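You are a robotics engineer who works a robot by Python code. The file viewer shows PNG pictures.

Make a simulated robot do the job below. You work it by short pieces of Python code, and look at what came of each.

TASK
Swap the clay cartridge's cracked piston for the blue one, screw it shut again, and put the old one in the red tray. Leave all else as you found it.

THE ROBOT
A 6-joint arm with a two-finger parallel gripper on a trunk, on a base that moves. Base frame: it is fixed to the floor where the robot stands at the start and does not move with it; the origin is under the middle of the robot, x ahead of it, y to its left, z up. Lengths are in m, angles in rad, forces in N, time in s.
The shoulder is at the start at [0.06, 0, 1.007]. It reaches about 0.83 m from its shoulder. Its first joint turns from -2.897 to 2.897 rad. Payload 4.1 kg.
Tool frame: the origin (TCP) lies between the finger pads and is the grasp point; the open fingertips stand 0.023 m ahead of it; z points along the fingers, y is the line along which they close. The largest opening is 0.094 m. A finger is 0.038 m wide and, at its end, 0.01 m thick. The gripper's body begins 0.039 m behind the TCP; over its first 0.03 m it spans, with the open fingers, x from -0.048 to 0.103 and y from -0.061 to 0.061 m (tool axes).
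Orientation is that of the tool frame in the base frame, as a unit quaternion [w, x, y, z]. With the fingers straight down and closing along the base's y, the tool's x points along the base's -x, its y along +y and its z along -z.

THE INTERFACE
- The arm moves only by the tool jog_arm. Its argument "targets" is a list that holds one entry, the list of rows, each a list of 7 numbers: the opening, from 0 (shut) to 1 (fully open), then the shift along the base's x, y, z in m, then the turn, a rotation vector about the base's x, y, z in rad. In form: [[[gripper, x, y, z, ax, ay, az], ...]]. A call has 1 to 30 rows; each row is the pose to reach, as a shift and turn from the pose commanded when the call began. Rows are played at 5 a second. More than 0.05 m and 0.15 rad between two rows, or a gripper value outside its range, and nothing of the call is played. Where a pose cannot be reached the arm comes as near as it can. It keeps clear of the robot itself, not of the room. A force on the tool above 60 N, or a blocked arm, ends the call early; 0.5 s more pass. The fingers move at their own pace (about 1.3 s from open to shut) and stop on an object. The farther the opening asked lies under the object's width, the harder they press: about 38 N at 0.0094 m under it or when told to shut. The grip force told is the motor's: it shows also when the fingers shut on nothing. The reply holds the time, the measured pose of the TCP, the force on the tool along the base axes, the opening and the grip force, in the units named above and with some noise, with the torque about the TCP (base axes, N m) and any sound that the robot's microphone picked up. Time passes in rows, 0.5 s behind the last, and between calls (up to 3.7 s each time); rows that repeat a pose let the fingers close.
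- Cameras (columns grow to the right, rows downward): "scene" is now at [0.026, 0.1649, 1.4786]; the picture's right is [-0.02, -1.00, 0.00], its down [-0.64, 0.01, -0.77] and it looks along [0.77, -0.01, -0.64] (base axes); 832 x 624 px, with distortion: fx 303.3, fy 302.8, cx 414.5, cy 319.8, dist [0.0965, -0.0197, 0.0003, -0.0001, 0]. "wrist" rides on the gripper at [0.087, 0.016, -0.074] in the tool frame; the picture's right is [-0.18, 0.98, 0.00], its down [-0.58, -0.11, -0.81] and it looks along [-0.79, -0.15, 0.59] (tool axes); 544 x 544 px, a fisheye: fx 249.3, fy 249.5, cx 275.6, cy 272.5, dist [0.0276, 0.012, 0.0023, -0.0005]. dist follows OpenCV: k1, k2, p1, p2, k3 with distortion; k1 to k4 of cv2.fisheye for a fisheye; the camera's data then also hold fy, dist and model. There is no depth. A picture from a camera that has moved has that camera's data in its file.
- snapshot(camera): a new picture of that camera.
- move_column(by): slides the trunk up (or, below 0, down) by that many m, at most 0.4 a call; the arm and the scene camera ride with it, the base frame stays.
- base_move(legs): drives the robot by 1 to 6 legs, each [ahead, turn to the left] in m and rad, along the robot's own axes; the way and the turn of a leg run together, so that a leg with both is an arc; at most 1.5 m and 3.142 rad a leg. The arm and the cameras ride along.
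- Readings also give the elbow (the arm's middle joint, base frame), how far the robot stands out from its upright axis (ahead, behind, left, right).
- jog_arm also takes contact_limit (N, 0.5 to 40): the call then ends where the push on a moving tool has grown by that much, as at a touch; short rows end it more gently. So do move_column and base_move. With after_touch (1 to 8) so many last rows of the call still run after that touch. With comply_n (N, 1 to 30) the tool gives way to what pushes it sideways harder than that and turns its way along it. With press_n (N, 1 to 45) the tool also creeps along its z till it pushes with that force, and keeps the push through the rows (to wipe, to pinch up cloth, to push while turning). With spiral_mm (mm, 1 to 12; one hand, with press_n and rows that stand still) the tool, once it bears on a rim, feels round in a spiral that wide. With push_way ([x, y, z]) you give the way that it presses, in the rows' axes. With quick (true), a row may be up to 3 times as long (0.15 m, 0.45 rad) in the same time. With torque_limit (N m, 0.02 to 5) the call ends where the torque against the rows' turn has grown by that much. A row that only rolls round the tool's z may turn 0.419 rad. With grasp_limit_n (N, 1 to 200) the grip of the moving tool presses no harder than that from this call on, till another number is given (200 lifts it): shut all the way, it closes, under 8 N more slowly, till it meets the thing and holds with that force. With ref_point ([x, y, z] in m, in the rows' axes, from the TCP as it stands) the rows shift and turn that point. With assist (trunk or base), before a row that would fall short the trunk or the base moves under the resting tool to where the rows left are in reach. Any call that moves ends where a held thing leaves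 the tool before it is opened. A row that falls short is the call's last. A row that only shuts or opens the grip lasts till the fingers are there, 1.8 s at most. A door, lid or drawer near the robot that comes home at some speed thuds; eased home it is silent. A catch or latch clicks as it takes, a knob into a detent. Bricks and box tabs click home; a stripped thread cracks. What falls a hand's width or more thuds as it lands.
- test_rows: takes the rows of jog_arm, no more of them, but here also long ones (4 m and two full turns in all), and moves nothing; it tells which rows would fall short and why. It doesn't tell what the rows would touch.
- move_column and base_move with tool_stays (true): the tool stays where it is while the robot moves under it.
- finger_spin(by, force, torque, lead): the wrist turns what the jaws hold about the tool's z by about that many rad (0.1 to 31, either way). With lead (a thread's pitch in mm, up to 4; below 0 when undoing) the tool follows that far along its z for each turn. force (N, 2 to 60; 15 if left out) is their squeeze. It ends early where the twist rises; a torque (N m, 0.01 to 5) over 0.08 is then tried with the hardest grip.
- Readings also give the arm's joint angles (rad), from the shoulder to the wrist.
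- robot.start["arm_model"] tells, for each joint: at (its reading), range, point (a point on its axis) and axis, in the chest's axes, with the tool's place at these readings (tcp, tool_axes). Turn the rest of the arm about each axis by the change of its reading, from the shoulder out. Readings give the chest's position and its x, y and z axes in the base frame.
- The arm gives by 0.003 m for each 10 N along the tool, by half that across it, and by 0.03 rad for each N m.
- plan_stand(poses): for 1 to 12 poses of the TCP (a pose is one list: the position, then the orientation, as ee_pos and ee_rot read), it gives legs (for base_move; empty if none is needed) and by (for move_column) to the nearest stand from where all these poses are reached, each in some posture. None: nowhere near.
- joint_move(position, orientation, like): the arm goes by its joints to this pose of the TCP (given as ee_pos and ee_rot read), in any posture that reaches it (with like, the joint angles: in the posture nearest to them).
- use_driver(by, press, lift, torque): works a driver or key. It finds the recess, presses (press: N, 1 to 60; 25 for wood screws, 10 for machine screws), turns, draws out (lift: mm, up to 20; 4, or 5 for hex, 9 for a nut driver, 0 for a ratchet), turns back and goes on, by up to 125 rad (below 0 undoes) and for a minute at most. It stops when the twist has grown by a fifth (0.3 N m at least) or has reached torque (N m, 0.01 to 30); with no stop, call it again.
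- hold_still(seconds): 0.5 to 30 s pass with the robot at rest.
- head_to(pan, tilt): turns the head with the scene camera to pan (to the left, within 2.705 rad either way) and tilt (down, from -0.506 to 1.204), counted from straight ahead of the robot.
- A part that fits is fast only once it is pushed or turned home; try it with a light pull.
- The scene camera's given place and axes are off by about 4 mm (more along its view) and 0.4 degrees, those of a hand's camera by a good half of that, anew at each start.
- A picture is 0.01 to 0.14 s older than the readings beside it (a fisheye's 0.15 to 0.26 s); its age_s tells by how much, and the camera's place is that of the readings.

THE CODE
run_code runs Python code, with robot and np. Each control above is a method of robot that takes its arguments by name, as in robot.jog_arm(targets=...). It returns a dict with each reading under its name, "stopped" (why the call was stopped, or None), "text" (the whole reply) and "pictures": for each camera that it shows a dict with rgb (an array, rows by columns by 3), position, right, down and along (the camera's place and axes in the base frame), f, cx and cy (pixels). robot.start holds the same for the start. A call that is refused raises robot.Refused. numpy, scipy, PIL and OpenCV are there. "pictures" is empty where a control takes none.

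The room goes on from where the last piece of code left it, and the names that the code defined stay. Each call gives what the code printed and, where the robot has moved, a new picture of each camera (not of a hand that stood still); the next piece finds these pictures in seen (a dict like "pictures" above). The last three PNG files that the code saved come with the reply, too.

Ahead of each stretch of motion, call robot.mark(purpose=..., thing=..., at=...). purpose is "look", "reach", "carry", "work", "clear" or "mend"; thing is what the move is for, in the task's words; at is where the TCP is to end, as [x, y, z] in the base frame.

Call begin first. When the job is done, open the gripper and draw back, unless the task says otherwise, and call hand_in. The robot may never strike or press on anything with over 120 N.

Request:
begin()

```text
The code runs in /workdir/runs/start0.
time_s: 0.0
ee_pos: [0.4004, -0.1442, 0.9874]
ee_rot: [-0.001, -0.001, 1.0, 0.0]
ft_force: [-0.5, 0.3, -0.1]
torque: [0.04, -0.02, 0.04]
finger_gap: 0.0941
gripper_force: 0.0
joint angles: [0.401, 0.098, 0.0, 2.04, 0.0, 1.004, -0.401]
elbow: [0.1226, -0.0258, 1.3148]
trunk travel left (down, up): [-0.437, 0.153]
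robot x, y, heading: [0.0008, -0.0015, -0.004]
stands out: [0.453, 0.255, 0.276, 0.268]
chest position: [-0.0001, 0.0001, 1.0059]
chest axes: [[1.0, 0.0, 0.0], [0.0, 1.0, 0.0], [0.0, 0.0, 1.0]]
head pan, tilt: [-0.017, 0.696]
at 0 s; pictures: scene, wrist
```

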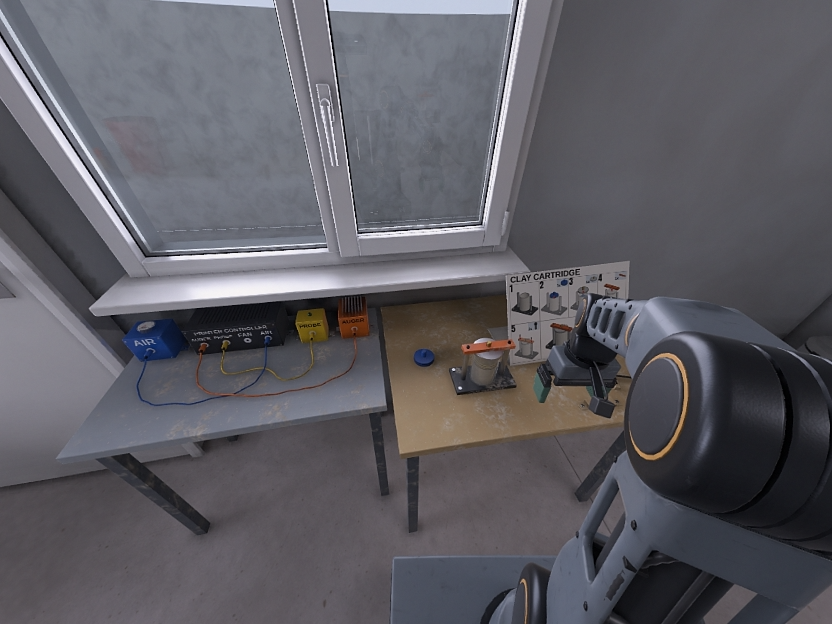

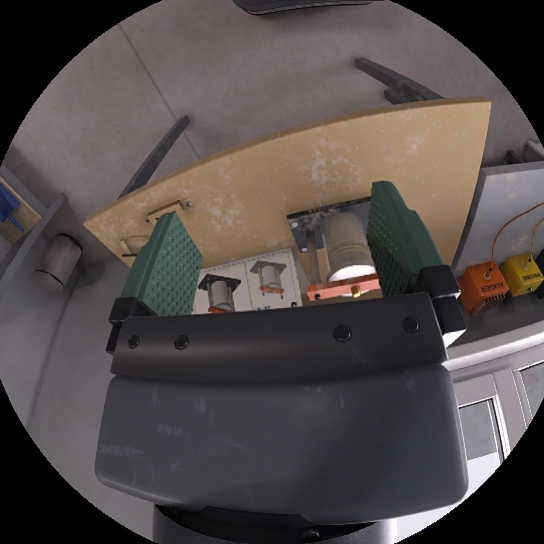

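```python
from PIL import Image
import cv2
print(robot.start.keys())
print(robot.start['text'])
print(robot.start['arm_model'])
P=robot.start['pictures']
for k,v in P.items(): print(k,{a:(b if a!='rgb' else b.shape) for a,b in v.items()})
def crop(p,box,s,name):
    im=Image.fromarray(p['rgb'] if isinstance(p,dict) else p).crop(box)
    im=im.resize((int(im.width*s),int(im.height*s)),Image.LANCZOS); im.save(name)
crop(P['scene'],(380,240,660,460),5,'a.png')
crop(P['wrist'],(80,150,420,340),4,'b.png')
```

```text
dict_keys(['stopped', 'text', 'time_s', 'ee_pos', 'ee_rot', 'ft_force', 'torque', 'finger_gap', 'gripper_force', 'joint angles', 'elbow', 'trunk travel left (down, up)', 'robot x, y, heading', 'stands out', 'chest position', 'chest axes', 'head pan, tilt', 'pictures', 'arm_model'])
time_s: 0.0
ee_pos: [0.4004, -0.1442, 0.9874]
ee_rot: [-0.001, -0.001, 1.0, 0.0]
ft_force: [-0.5, 0.3, -0.1]
torque: [0.04, -0.02, 0.04]
finger_gap: 0.0941
gripper_force: 0.0
joint angles: [0.401, 0.098, 0.0, 2.04, 0.0, 1.004, -0.401]
elbow: [0.1226, -0.0258, 1.3148]
trunk travel left (down, up): [-0.437, 0.153]
robot x, y, heading: [0.0008, -0.0015, -0.004]
stands out: [0.453, 0.255, 0.276, 0.268]
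chest position: [-0.0001, 0.0001, 1.0059]
chest axes: [[1.0, 0.0, 0.0], [0.0, 1.0, 0.0], [0.0, 0.0, 1.0]]
head pan, tilt: [-0.017, 0.696]
{'at': [0.40212, 0.09861, 0.0, 2.03994, -0.00017, 1.00304, -0.40195], 'range': [[-2.86234, 2.86234], [-1.46608, 2.05949], [0.0, 0.0], [0.03491, 2.56563], [-2.86234, 2.86234], [-2.00713, 2.00713], [-3.00197, 3.00197]], 'point': [[0.06, 0.0, -0.1608], [0.06, 0.0, 0.0001], [0.0685, -0.0036, 0.0933], [0.1215, -0.0262, 0.3072], [0.223, -0.0694, 0.2797], [0.4008, -0.1449, 0.1566], [0.4008, -0.1449, 0.0866]], 'axis': [[0.0, 0.0, -1.0], [0.3913, 0.9203, 0.0], [0.0, 0.0, 0.0], [0.3913, 0.9203, 0.0], [0.7759, -0.3299, -0.5377], [0.3913, 0.9203, -0.0001], [0.0, -0.0001, -1.0]], 'slides': [False, False, False, False, False, False, False], 'tcp': [0.4008, -0.1449, -0.0204], 'tool_axes': [[-1.0, 0.0, 0.0], [0.0, 1.0, -0.0001], [0.0, -0.0001, -1.0]]}
scene {'position': array([0.026 , 0.1649, 1.4786]), 'right': array([-0.0175, -0.9998,  0.    ]), 'down': array([-0.6415,  0.0112, -0.7671]), 'along': array([ 0.767 , -0.0135, -0.6416]), 'f': 303.3, 'cx': 414.5, 'cy': 319.8, 'fy': 302.8, 'dist': array([ 0.0965, -0.0197,  0.0003, -0.0001,  0.    ]), 'model': 'radial', 'age_s': 0.04, 'rgb': (624, 832, 3)}
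wrist {'position': array([ 0.313 , -0.1286,  1.0603]), 'right': array([0.1849, 0.9827, 0.0023]), 'down': array([ 0.5817, -0.1113,  0.8058]), 'along': array([ 0.7921, -0.1478, -0.5922]), 'f': 249.3, 'cx': 275.6, 'cy': 272.5, 'fy': 249.5, 'dist': array([ 0.0276,  0.012 ,  0.0023, -0.0005]), 'model': 'fisheye', 'age_s': 0.214, 'rgb': (544, 544, 3)}
at 0 s; pictures: a.png, b.png
```

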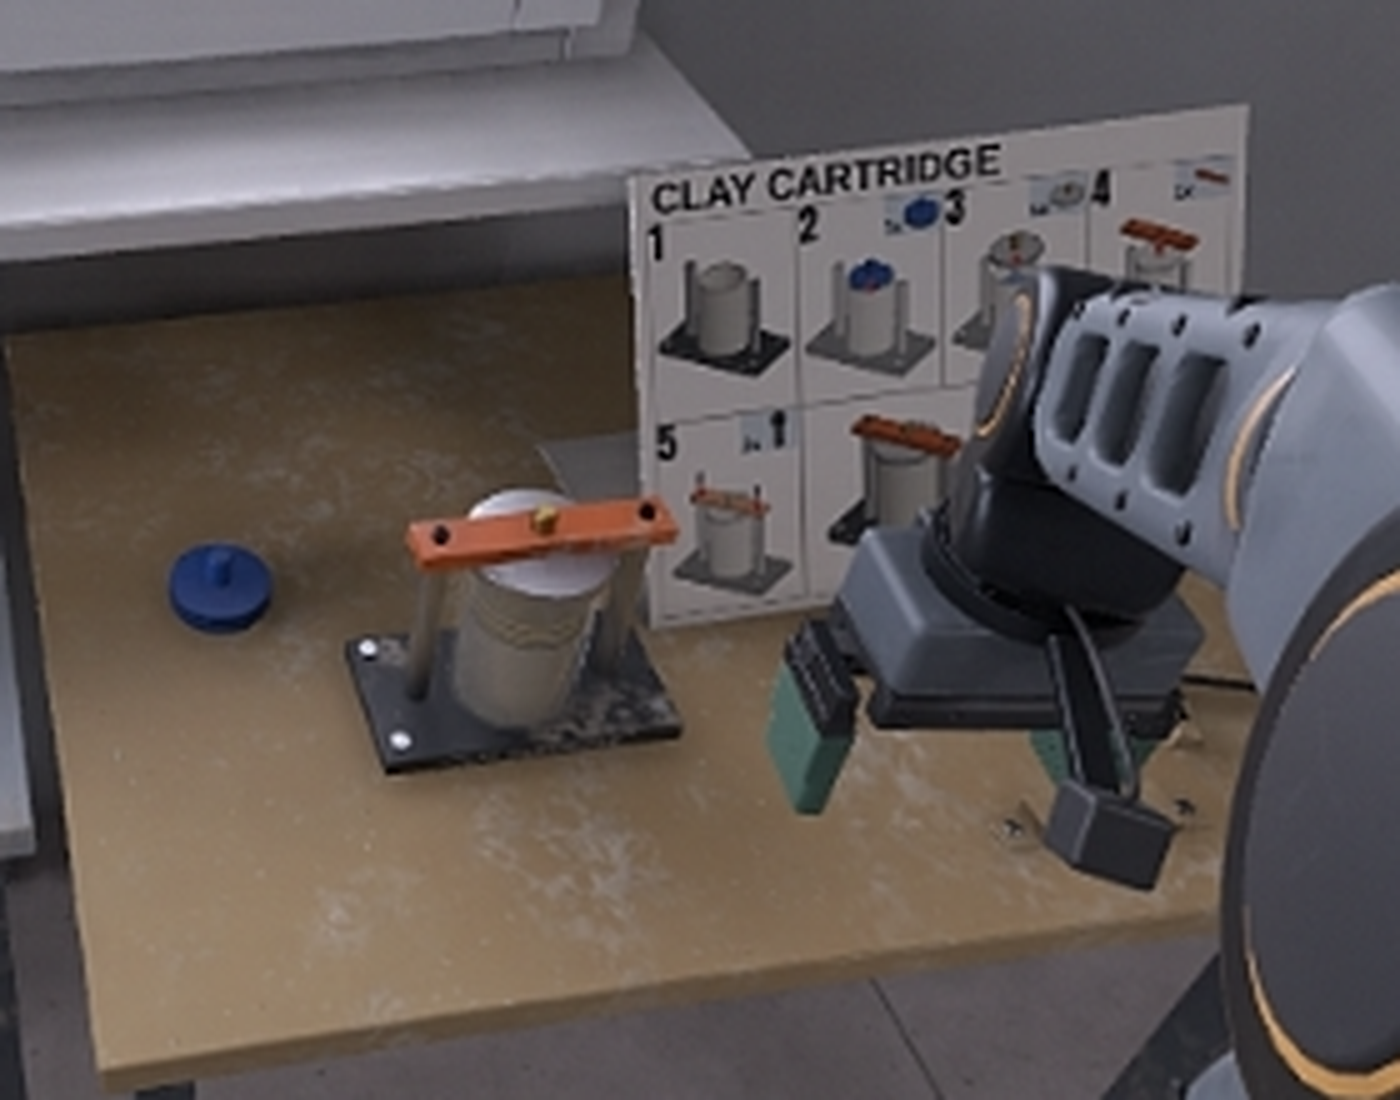

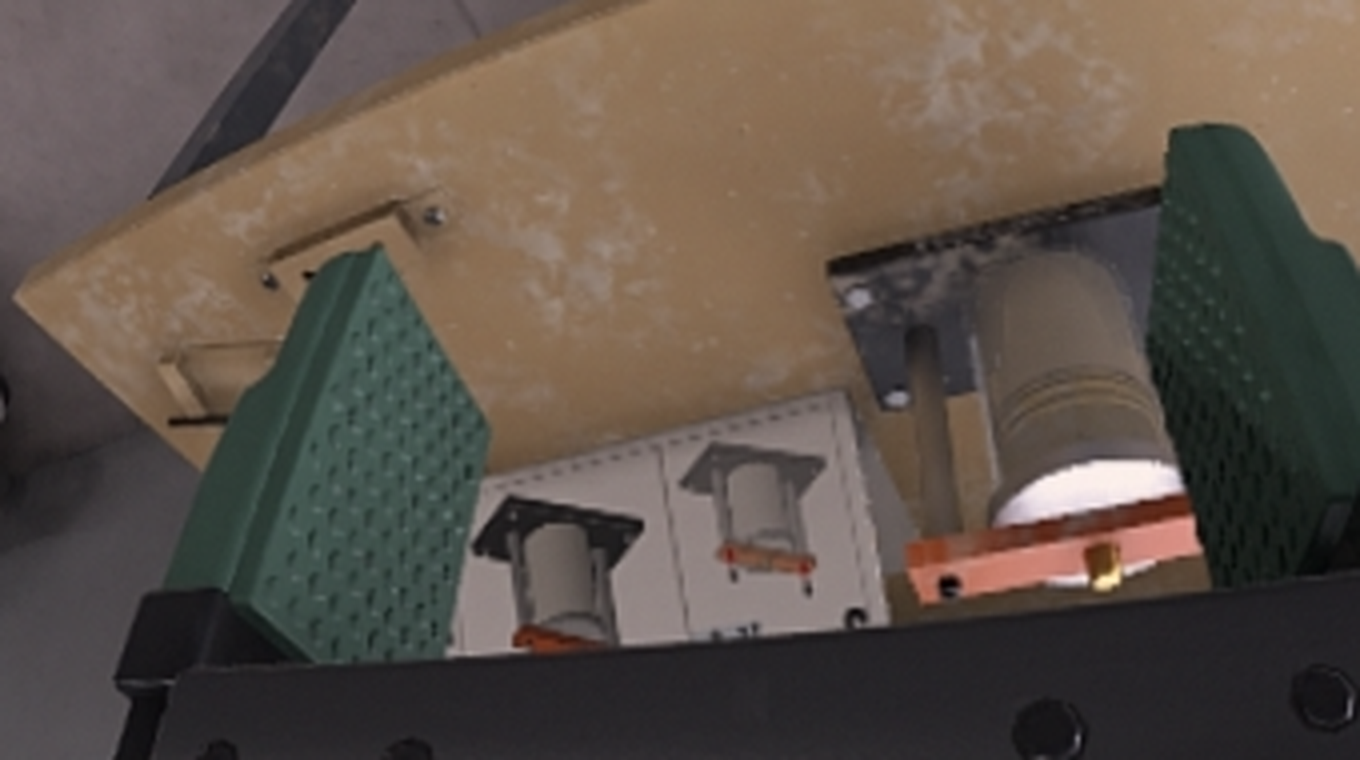

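```python
S0=P['scene']; W0=P['wrist']
robot.mark(purpose="look",thing="red tray",at=[0.4004,-0.1442,0.9874])
r=robot.head_to(pan=-1.35,tilt=0.6)
print(r['text'])
```

```text
time_s: 1.9
ee_pos: [0.4004, -0.1442, 0.9874]
ee_rot: [-0.001, -0.001, 1.0, 0.0]
ft_force: [0.0, 0.2, 0.1]
torque: [-0.01, -0.01, -0.01]
finger_gap: 0.0941
gripper_force: 0.0
joint angles: [0.401, 0.098, 0.0, 2.04, 0.0, 1.004, -0.401]
elbow: [0.1226, -0.0258, 1.3148]
trunk travel left (down, up): [-0.437, 0.153]
robot x, y, heading: [0.0008, -0.0015, -0.004]
stands out: [0.453, 0.255, 0.268, 0.268]
chest position: [-0.0001, 0.0001, 1.0059]
chest axes: [[1.0, 0.0, 0.0], [0.0, 1.0, 0.0], [0.0, 0.0, 1.0]]
head pan, tilt: [-1.349, 0.599]
at 2 s; pictures: scene, wrist
```

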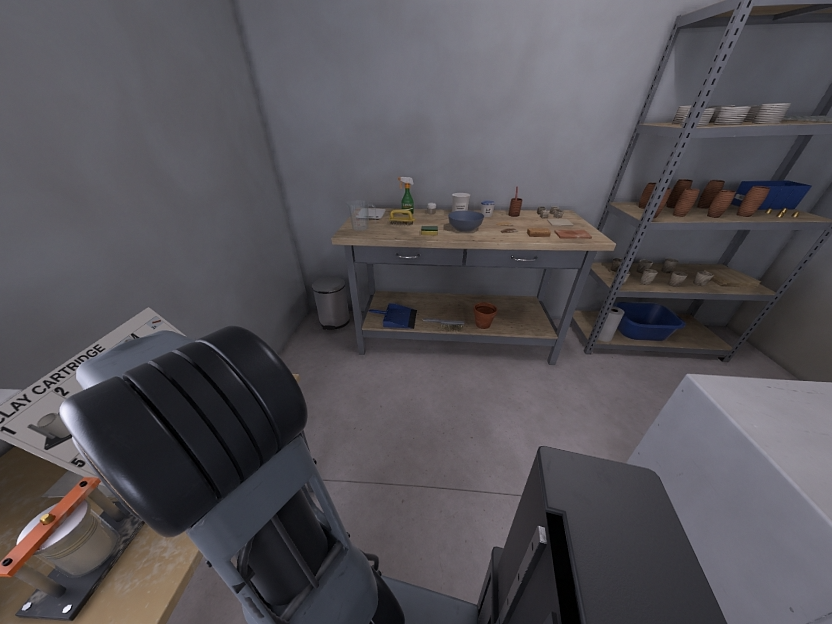

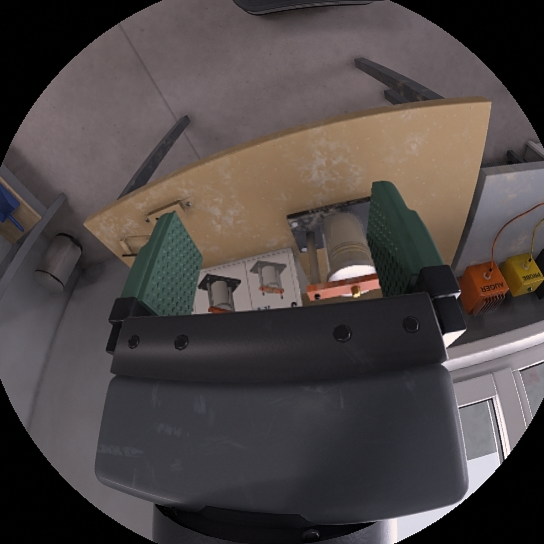

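```python
S1=seen['scene']
print({a:b for a,b in S1.items() if a!='rgb'})
crop(S1,(320,160,640,370),4,'a.png')
r=robot.head_to(pan=2.3,tilt=0.6)
```

```text
{'position': array([-0.0404,  0.0791,  1.4872]), 'right': array([-0.9756, -0.2196,  0.    ]), 'down': array([-0.1238,  0.55  , -0.8259]), 'along': array([ 0.1814, -0.8058, -0.5638]), 'f': 303.3, 'cx': 414.5, 'cy': 319.8, 'fy': 302.8, 'dist': array([ 0.0965, -0.0197,  0.0003, -0.0001,  0.    ]), 'model': 'radial', 'age_s': 0.026}
at 5 s; pictures: scene, wrist, a.png
```

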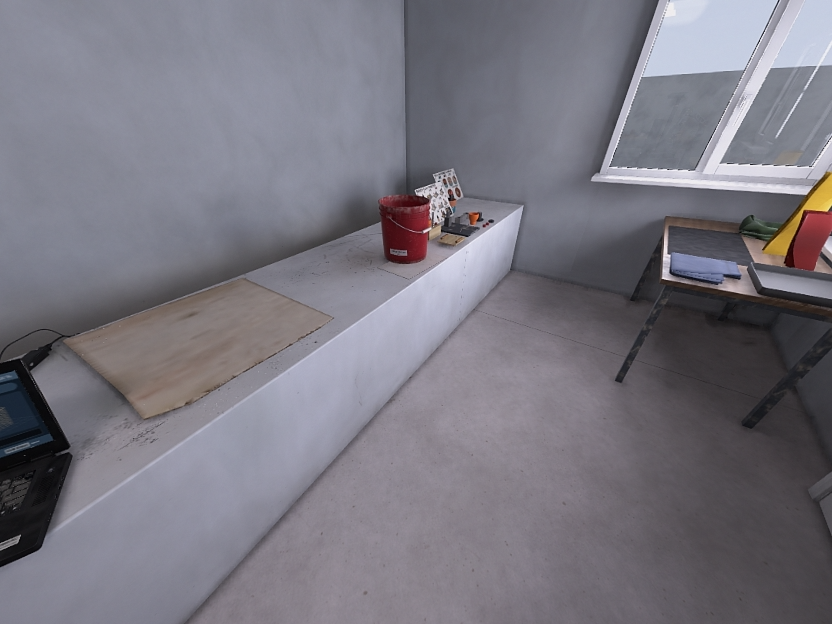

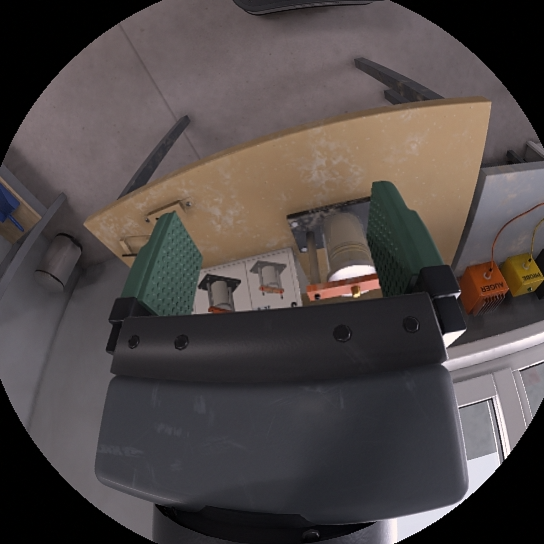

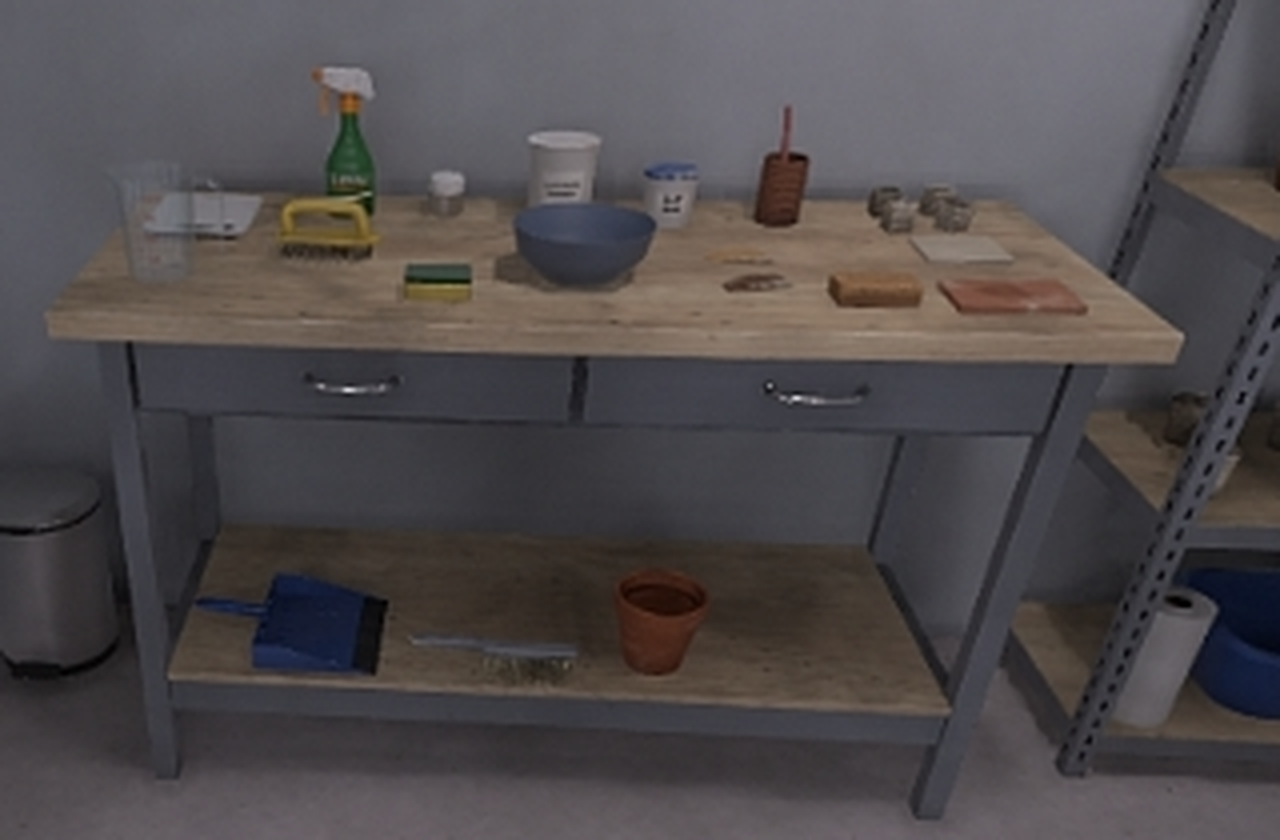

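```python
S2=seen['scene']
crop(S2,(360,150,832,330),3,'a.png')
robot.mark(purpose="look",thing="clay cartridge",at=[0.4004,-0.1442,0.9874])
r=robot.head_to(pan=-0.45,tilt=0.85)
from scipy.spatial.transform import Rotation as R
def ray(p,uv):
    K=np.array([[p['f'],0,p['cx']],[0,p.get('fy',p['f']),p['cy']],[0,0,1]])
    pts=np.array(uv,float).reshape(-1,1,2)
    if p['model']=='fisheye':
        x=(pts[:,0,0]-p['cx'])/p['f']; y=(pts[:,0,1]-p['cy'])/p['fy']
        td=np.hypot(x,y); t=td.copy(); k=p['dist']
        for _ in range(20):
            t=t-(t*(1+k[0]*t**2+k[1]*t**4+k[2]*t**6+k[3]*t**8)-td)/(1+3*k[0]*t**2+5*k[1]*t**4+7*k[2]*t**6+9*k[3]*t**8)
        s=np.sin(t)/np.maximum(td,1e-9)
        d=np.c_[x*s,y*s,np.cos(t)]
    else:
        u=cv2.undistortPointsIter(pts,K,np.array(p['dist']),None,None,(3,100,1e-9))[:,0]
        d=np.c_[u,np.ones(len(u))]
    M=np.array([p['right'],p['down'],p['along']])
    d=d@M; d/=np.linalg.norm(d,axis=1)[:,None]
    return d if np.ndim(uv)>1 else d[0]
def proj(p,X):
    X=np.array(X,float); one=X.ndim==1
    M=np.array([p['right'],p['down'],p['along']])
    c=(X.reshape(-1,3)-p['position'])@M.T
    k=p['dist']
    if p['model']=='fisheye':
        rr=np.hypot(c[:,0],c[:,1]); t=np.arctan2(rr,c[:,2])
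        td=t*(1+k[0]*t**2+k[1]*t**4+k[2]*t**6+k[3]*t**8)
        x=c[:,0]/np.maximum(rr,1e-12)*td; y=c[:,1]/np.maximum(rr,1e-12)*td
    else:
        a=c[:,0]/c[:,2]; b=c[:,1]/c[:,2]; r2=a*a+b*b; g=1+k[0]*r2+k[1]*r2**2+k[4]*r2**3
        x=a*g+2*k[2]*a*b+k[3]*(r2+2*a*a); y=b*g+k[2]*(r2+2*b*b)+2*k[3]*a*b
    o=np.c_[x*p['f']+p['cx'],y*p['fy']+p['cy']]
    return o[0] if one else o
def onz(p,uv,z):
    d=ray(p,uv); 
    if d.ndim==1: return p['position']+d*(z-p['position'][2])/d[2]
    return p['position']+d*((z-p['position'][2])/d[:,2])[:,None]
def tri(*obs):
    A=np.zeros((3,3)); b=np.zeros(3)
    for p,uv in obs:
        d=ray(p,uv); M=np.eye(3)-np.outer(d,d); A+=M; b+=M@p['position']
    X=np.linalg.solve(A,b)
    return X,[np.round(proj(p,X)-np.array(uv),2) for p,uv in obs]
def cp(box,s,x,y): return (box[0]+(x+0.5)/s-0.5, box[1]+(y+0.5)/s-0.5)
np.set_printoptions(precision=4,suppress=True)
A=lambda x,y:cp((380,240),5,x,y); B=lambda x,y:cp((80,150),4,x,y)
print('screwR',tri((S0,A(647,511)),(W0,B(950,586))))
print('brass',tri((S0,A(545,513)),(W0,B(1106,580))))
print('plate corner',tri((S0,A(681,735)),(W0,B(829,262))))
print('table corner',tri((S0,A(101,1072)),(W0,(490.5,101))))
print('blk screw',tri((S0,A(1013,828)),(W0,B(434,215))))
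print('blk screw',tri((S0,A(1185,808)),(W0,B(269,281))))
```

```text
screwR (array([ 0.6723, -0.1255,  0.8496]), [array([ 0.08, -0.1 ]), array([ 0.08, -0.19])])
brass (array([ 0.6613, -0.0623,  0.8605]), [array([ 0.24, -0.37]), array([ 0.3 , -0.71])])
plate corner (array([ 0.6285, -0.1651,  0.6924]), [array([-0.06,  0.57]), array([-0.09,  0.92])])
table corner (array([0.4146, 0.1957, 0.7002]), [array([0.13, 0.49]), array([0.16, 0.69])])
blk screw (array([ 0.5868, -0.3645,  0.6535]), [array([0.61, 1.09]), array([0.8 , 1.36])])
blk screw (array([ 0.5164, -0.3778,  0.7765]), [array([0.22, 1.06]), array([0.38, 1.6 ])])
at 8 s; pictures: scene, wrist, a.png
```

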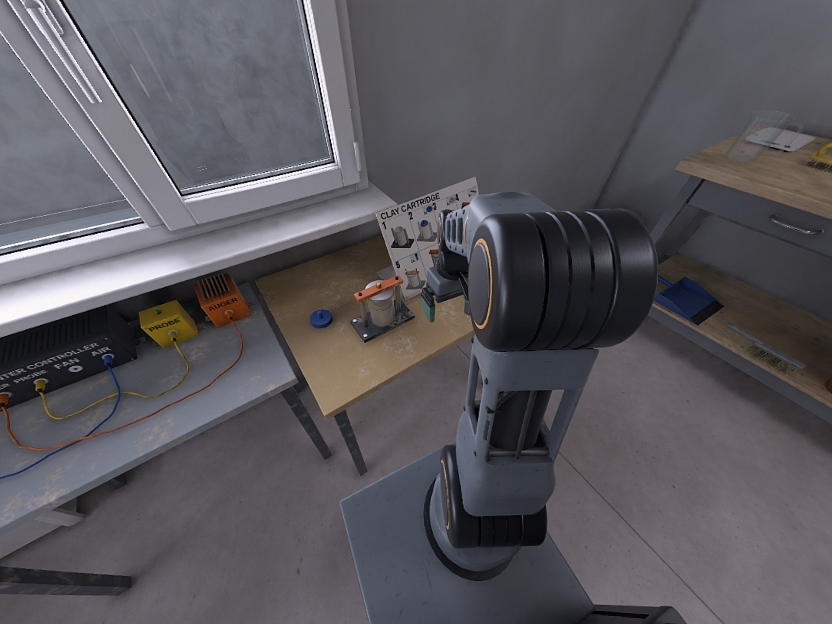

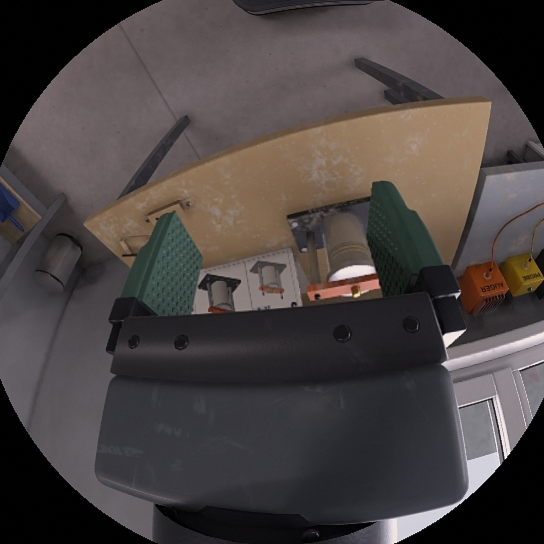

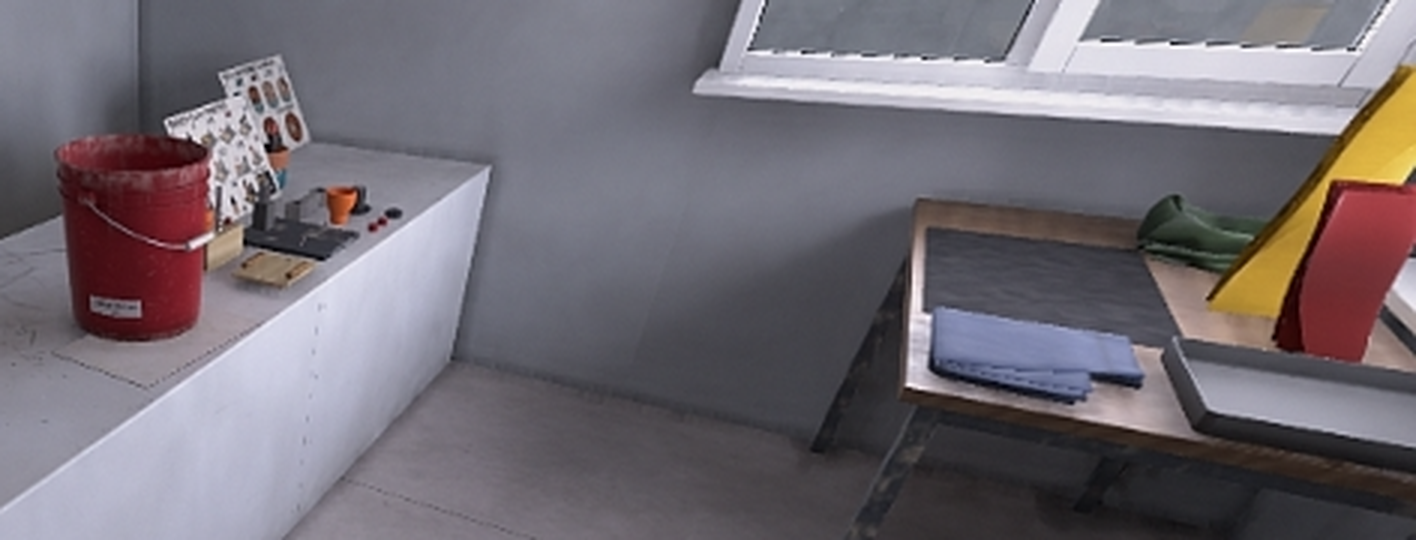

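```python
S3=seen['scene']
from PIL import ImageDraw
def ortho(p,z,xr,yr,res,grid=0.05,name=None):
    xs=np.arange(xr[1],xr[0],-res); ys=np.arange(yr[1],yr[0],-res)
    X,Y=np.meshgrid(xs,ys,indexing='ij')
    uv=proj(p,np.c_[X.ravel(),Y.ravel(),np.full(X.size,z)]).reshape(*X.shape,2).astype(np.float32)
    im=Image.fromarray(cv2.remap(p['rgb'],uv[...,0],uv[...,1],cv2.INTER_CUBIC))
    d=ImageDraw.Draw(im,'RGBA')
    if grid:
        for x in np.arange(np.ceil(xr[0]/grid)*grid,xr[1],grid):
            v=(xr[1]-x)/res; d.line([(0,v),(im.width,v)],fill=(0,255,255,60)); d.text((2,v),f'{x:.3f}',fill=(255,255,0))
        for y in np.arange(np.ceil(yr[0]/grid)*grid,yr[1],grid):
            u=(yr[1]-y)/res; d.line([(u,0),(u,im.height)],fill=(0,255,255,60)); d.text((u,2),f'{y:.3f}',fill=(255,255,0))
    if name: im.save(name)
    return im
ortho(S0,0.70,(0.3,1.1),(-0.8,0.35),0.001,name='a.png');ortho(W0,0.70,(0.3,1.1),(-0.8,0.35),0.001,name='b.png')
print(onz(S0,A(650,627),0.70))
print(tri((S0,A(650,627)),(W0,B(845,392))))
```

```text
[ 0.7139 -0.1671  0.7   ]
(array([ 0.7204, -0.1703,  0.6926]), [array([-0.  ,  0.01]), array([-0.04,  0.02])])
at 8 s; pictures: a.png, b.png
```

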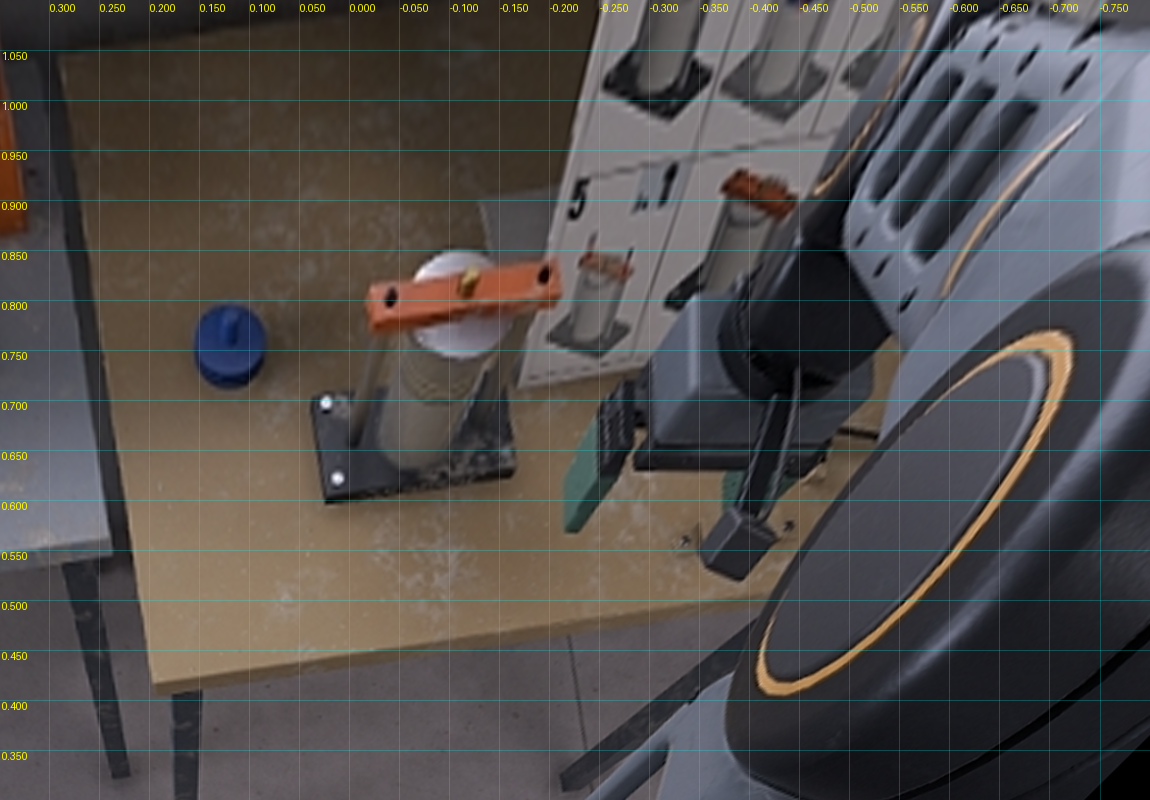

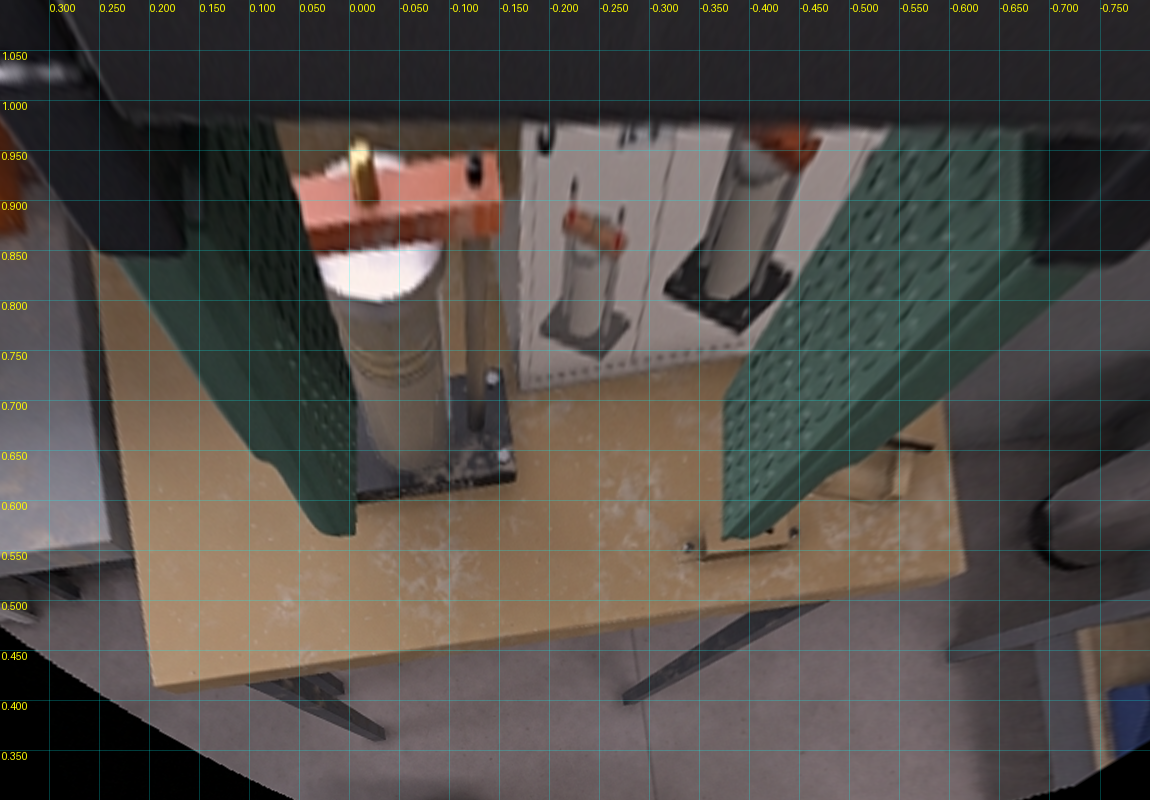

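```python
robot.mark(purpose="look",thing="red tray",at=[0.4004,-0.1442,0.9874])
r=robot.head_to(pan=-2.65,tilt=0.6)
```

```text
at 11 s; pictures: scene, wrist
```

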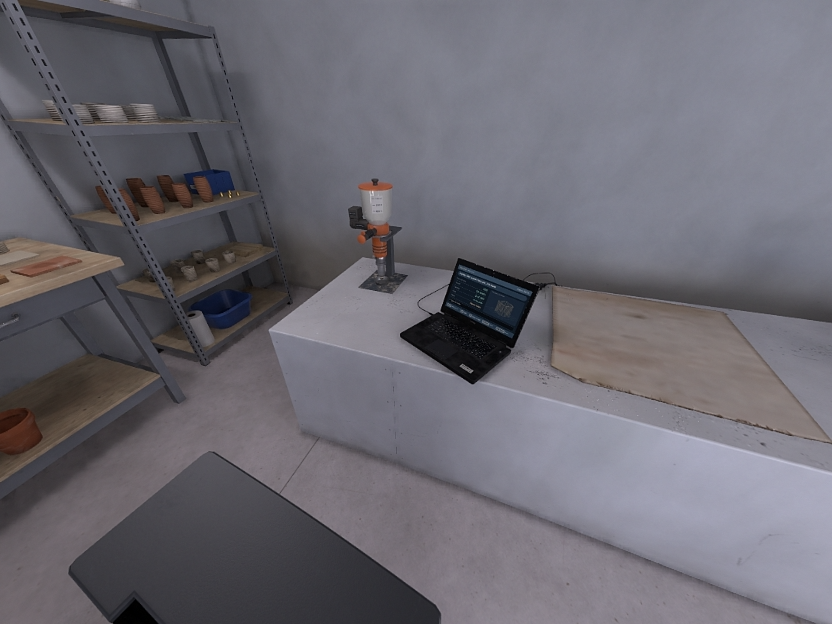

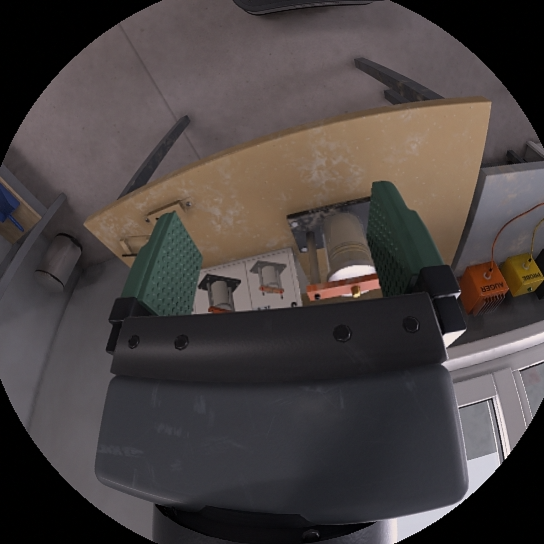

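```python
S4=seen['scene']
print('counter',onz(S4,(400,465),0),onz(S4,(300,432),0),onz(S2,(190,620),0))
print('chest corner',tri((S0,(392,557)),(S3,(341,500))),onz(S0,(392,557),0.83))
print('column',onz(S1,(540,447),1.2),tri((S1,(657,473)),(S4,(211,452))))
print('legs',onz(S0,(413,531),0),onz(S0,(580,500),0))
print('card top',tri((S0,A(628,172)),(S3,(375,212))),tri((S0,A(1249,104)),(S1,(149,308)),(S3,(476,177))))
q=[0,0,1,0]
print(robot.plan_stand(poses=[[0.74,0.12,0.73]+q,[0.66,-0.06,1.0]+q,[0.63,-0.52,0.73]+q]))
```

```text
counter [-0.8764 -0.3553  0.    ] [-0.7828 -0.9432  0.    ] [-0.9288 -0.014   0.    ]
chest corner (array([0.1914, 0.2008, 0.7915]), [array([ 0.75, -1.37]), array([-0.35,  1.34])]) [0.1804 0.1999 0.83  ]
column [-0.1237 -0.1345  1.2   ] (array([-0.1978, -0.104 ,  1.2412]), [array([ 0.19, -0.58]), array([0.2 , 0.55])])
legs [0.4568 0.1633 0.    ] [ 0.5681 -0.5587  0.    ]
card top (array([ 0.8774, -0.1443,  0.9569]), [array([ 0.2 , -0.28]), array([-0.11,  0.31])]) (array([ 0.9087, -0.5371,  0.977 ]), [array([0.42, 0.14]), array([0.43, 0.14]), array([-0.53, -0.31])])
{'stopped': None, 'text': 'legs: [[0.0, -0.464], [0.3354, 0.0], [0.0, 0.464]]\nby: 0.0', 'legs': [[0.0, -0.464], [0.3354, 0.0], [0.0, 0.464]], 'by': 0.0, 'pictures': {}}
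at 11 s; pictures: scene, wrist
```

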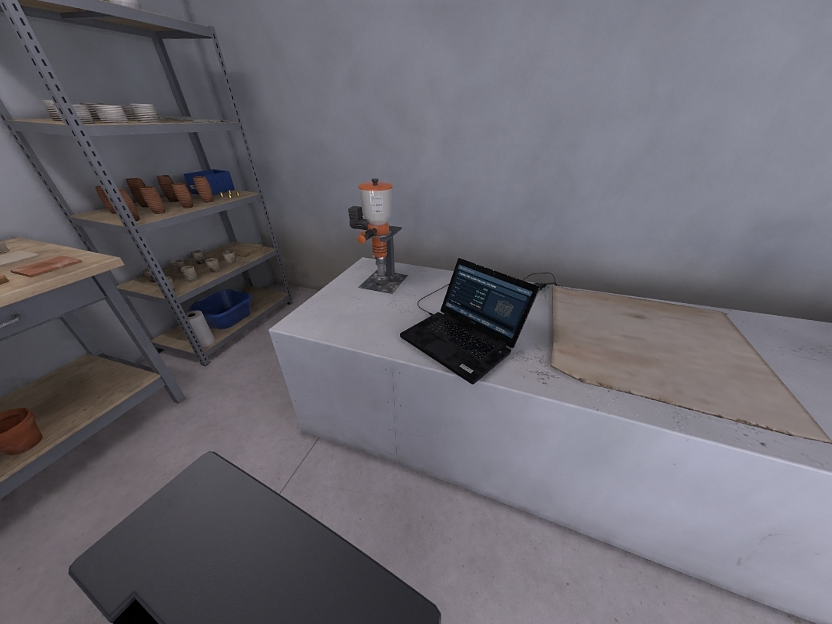

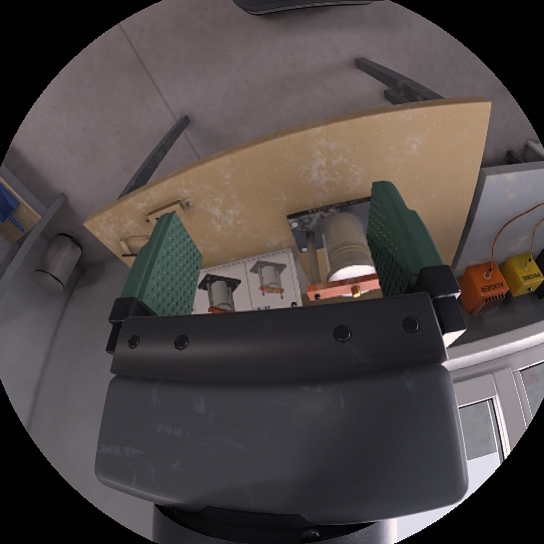

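```python
robot.mark(purpose="reach",thing="hex key for the clay cartridge",at=[0.55,-0.365,0.987])
r=robot.head_to(pan=-0.15,tilt=0.95)
r=robot.base_move(legs=[[0,-1.1],[0.245,0.9]])
print(r['text'])
```

```text
time_s: 19.0
ee_pos: [0.5478, -0.3713, 0.9858]
ee_rot: [0.0, 0.106, 0.994, 0.0]
ft_force: [0.2, -0.4, -0.2]
torque: [0.0, -0.03, -0.01]
finger_gap: 0.0941
gripper_force: 0.1
joint angles: [0.403, 0.098, 0.0, 2.042, 0.0, 1.002, -0.401]
elbow: [0.2997, -0.1982, 1.316]
trunk travel left (down, up): [-0.437, 0.153]
robot x, y, heading: [0.183, -0.145, -0.213]
stands out: [0.453, 0.26, 0.276, 0.268]
chest position: [0.1869, -0.1468, 1.0073]
chest axes: [[0.9779, -0.209, -0.0002], [0.209, 0.9779, -0.0001], [0.0002, 0.0, 1.0]]
head pan, tilt: [-0.152, 0.948]
at 19 s; pictures: scene, wrist
```

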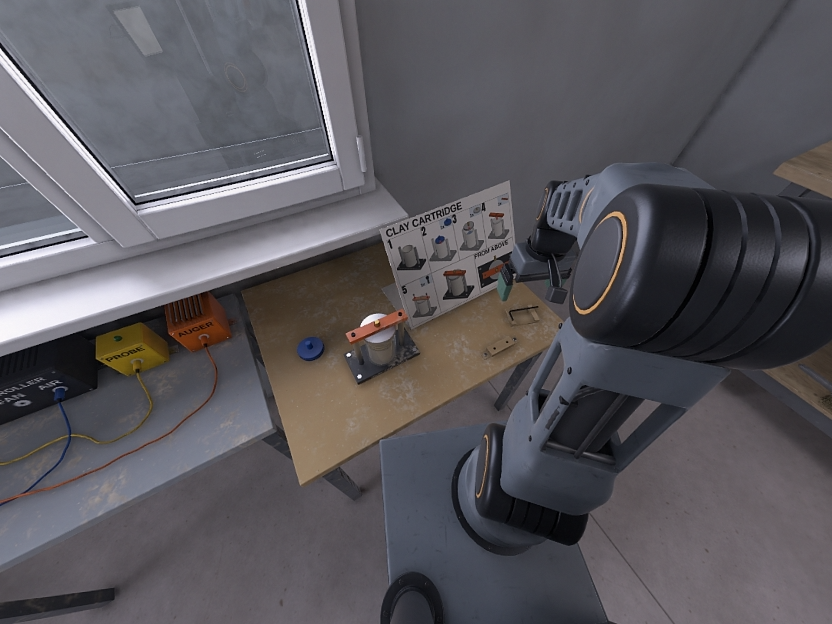

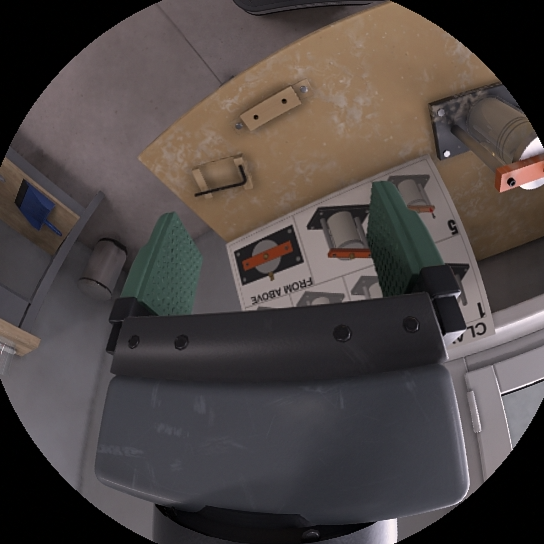

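```python
def snap(cam,n=4):
    ps=[robot.snapshot(camera=cam)['pictures'][cam] for _ in range(n)]
    p=dict(ps[-1]); p['rgb']=np.mean([q['rgb'] for q in ps],0).round().astype(np.uint8)
    for k in('position','right','down','along'): p[k]=np.mean([q[k] for q in ps],0)
    return p
S5=snap('scene'); W5=snap('wrist')
print(robot.snapshot(camera='wrist')['text'])
crop(S5,(370,170,560,370),6,'a.png')
crop(W5,(170,70,330,220),8,'b.png')
crop(W5,(210,140,500,340),5,'c.png'); Image.open('c.png').rotate(180).save('c.png')
```

```text
taken
at 19 s; pictures: a.png, b.png, c.png
```

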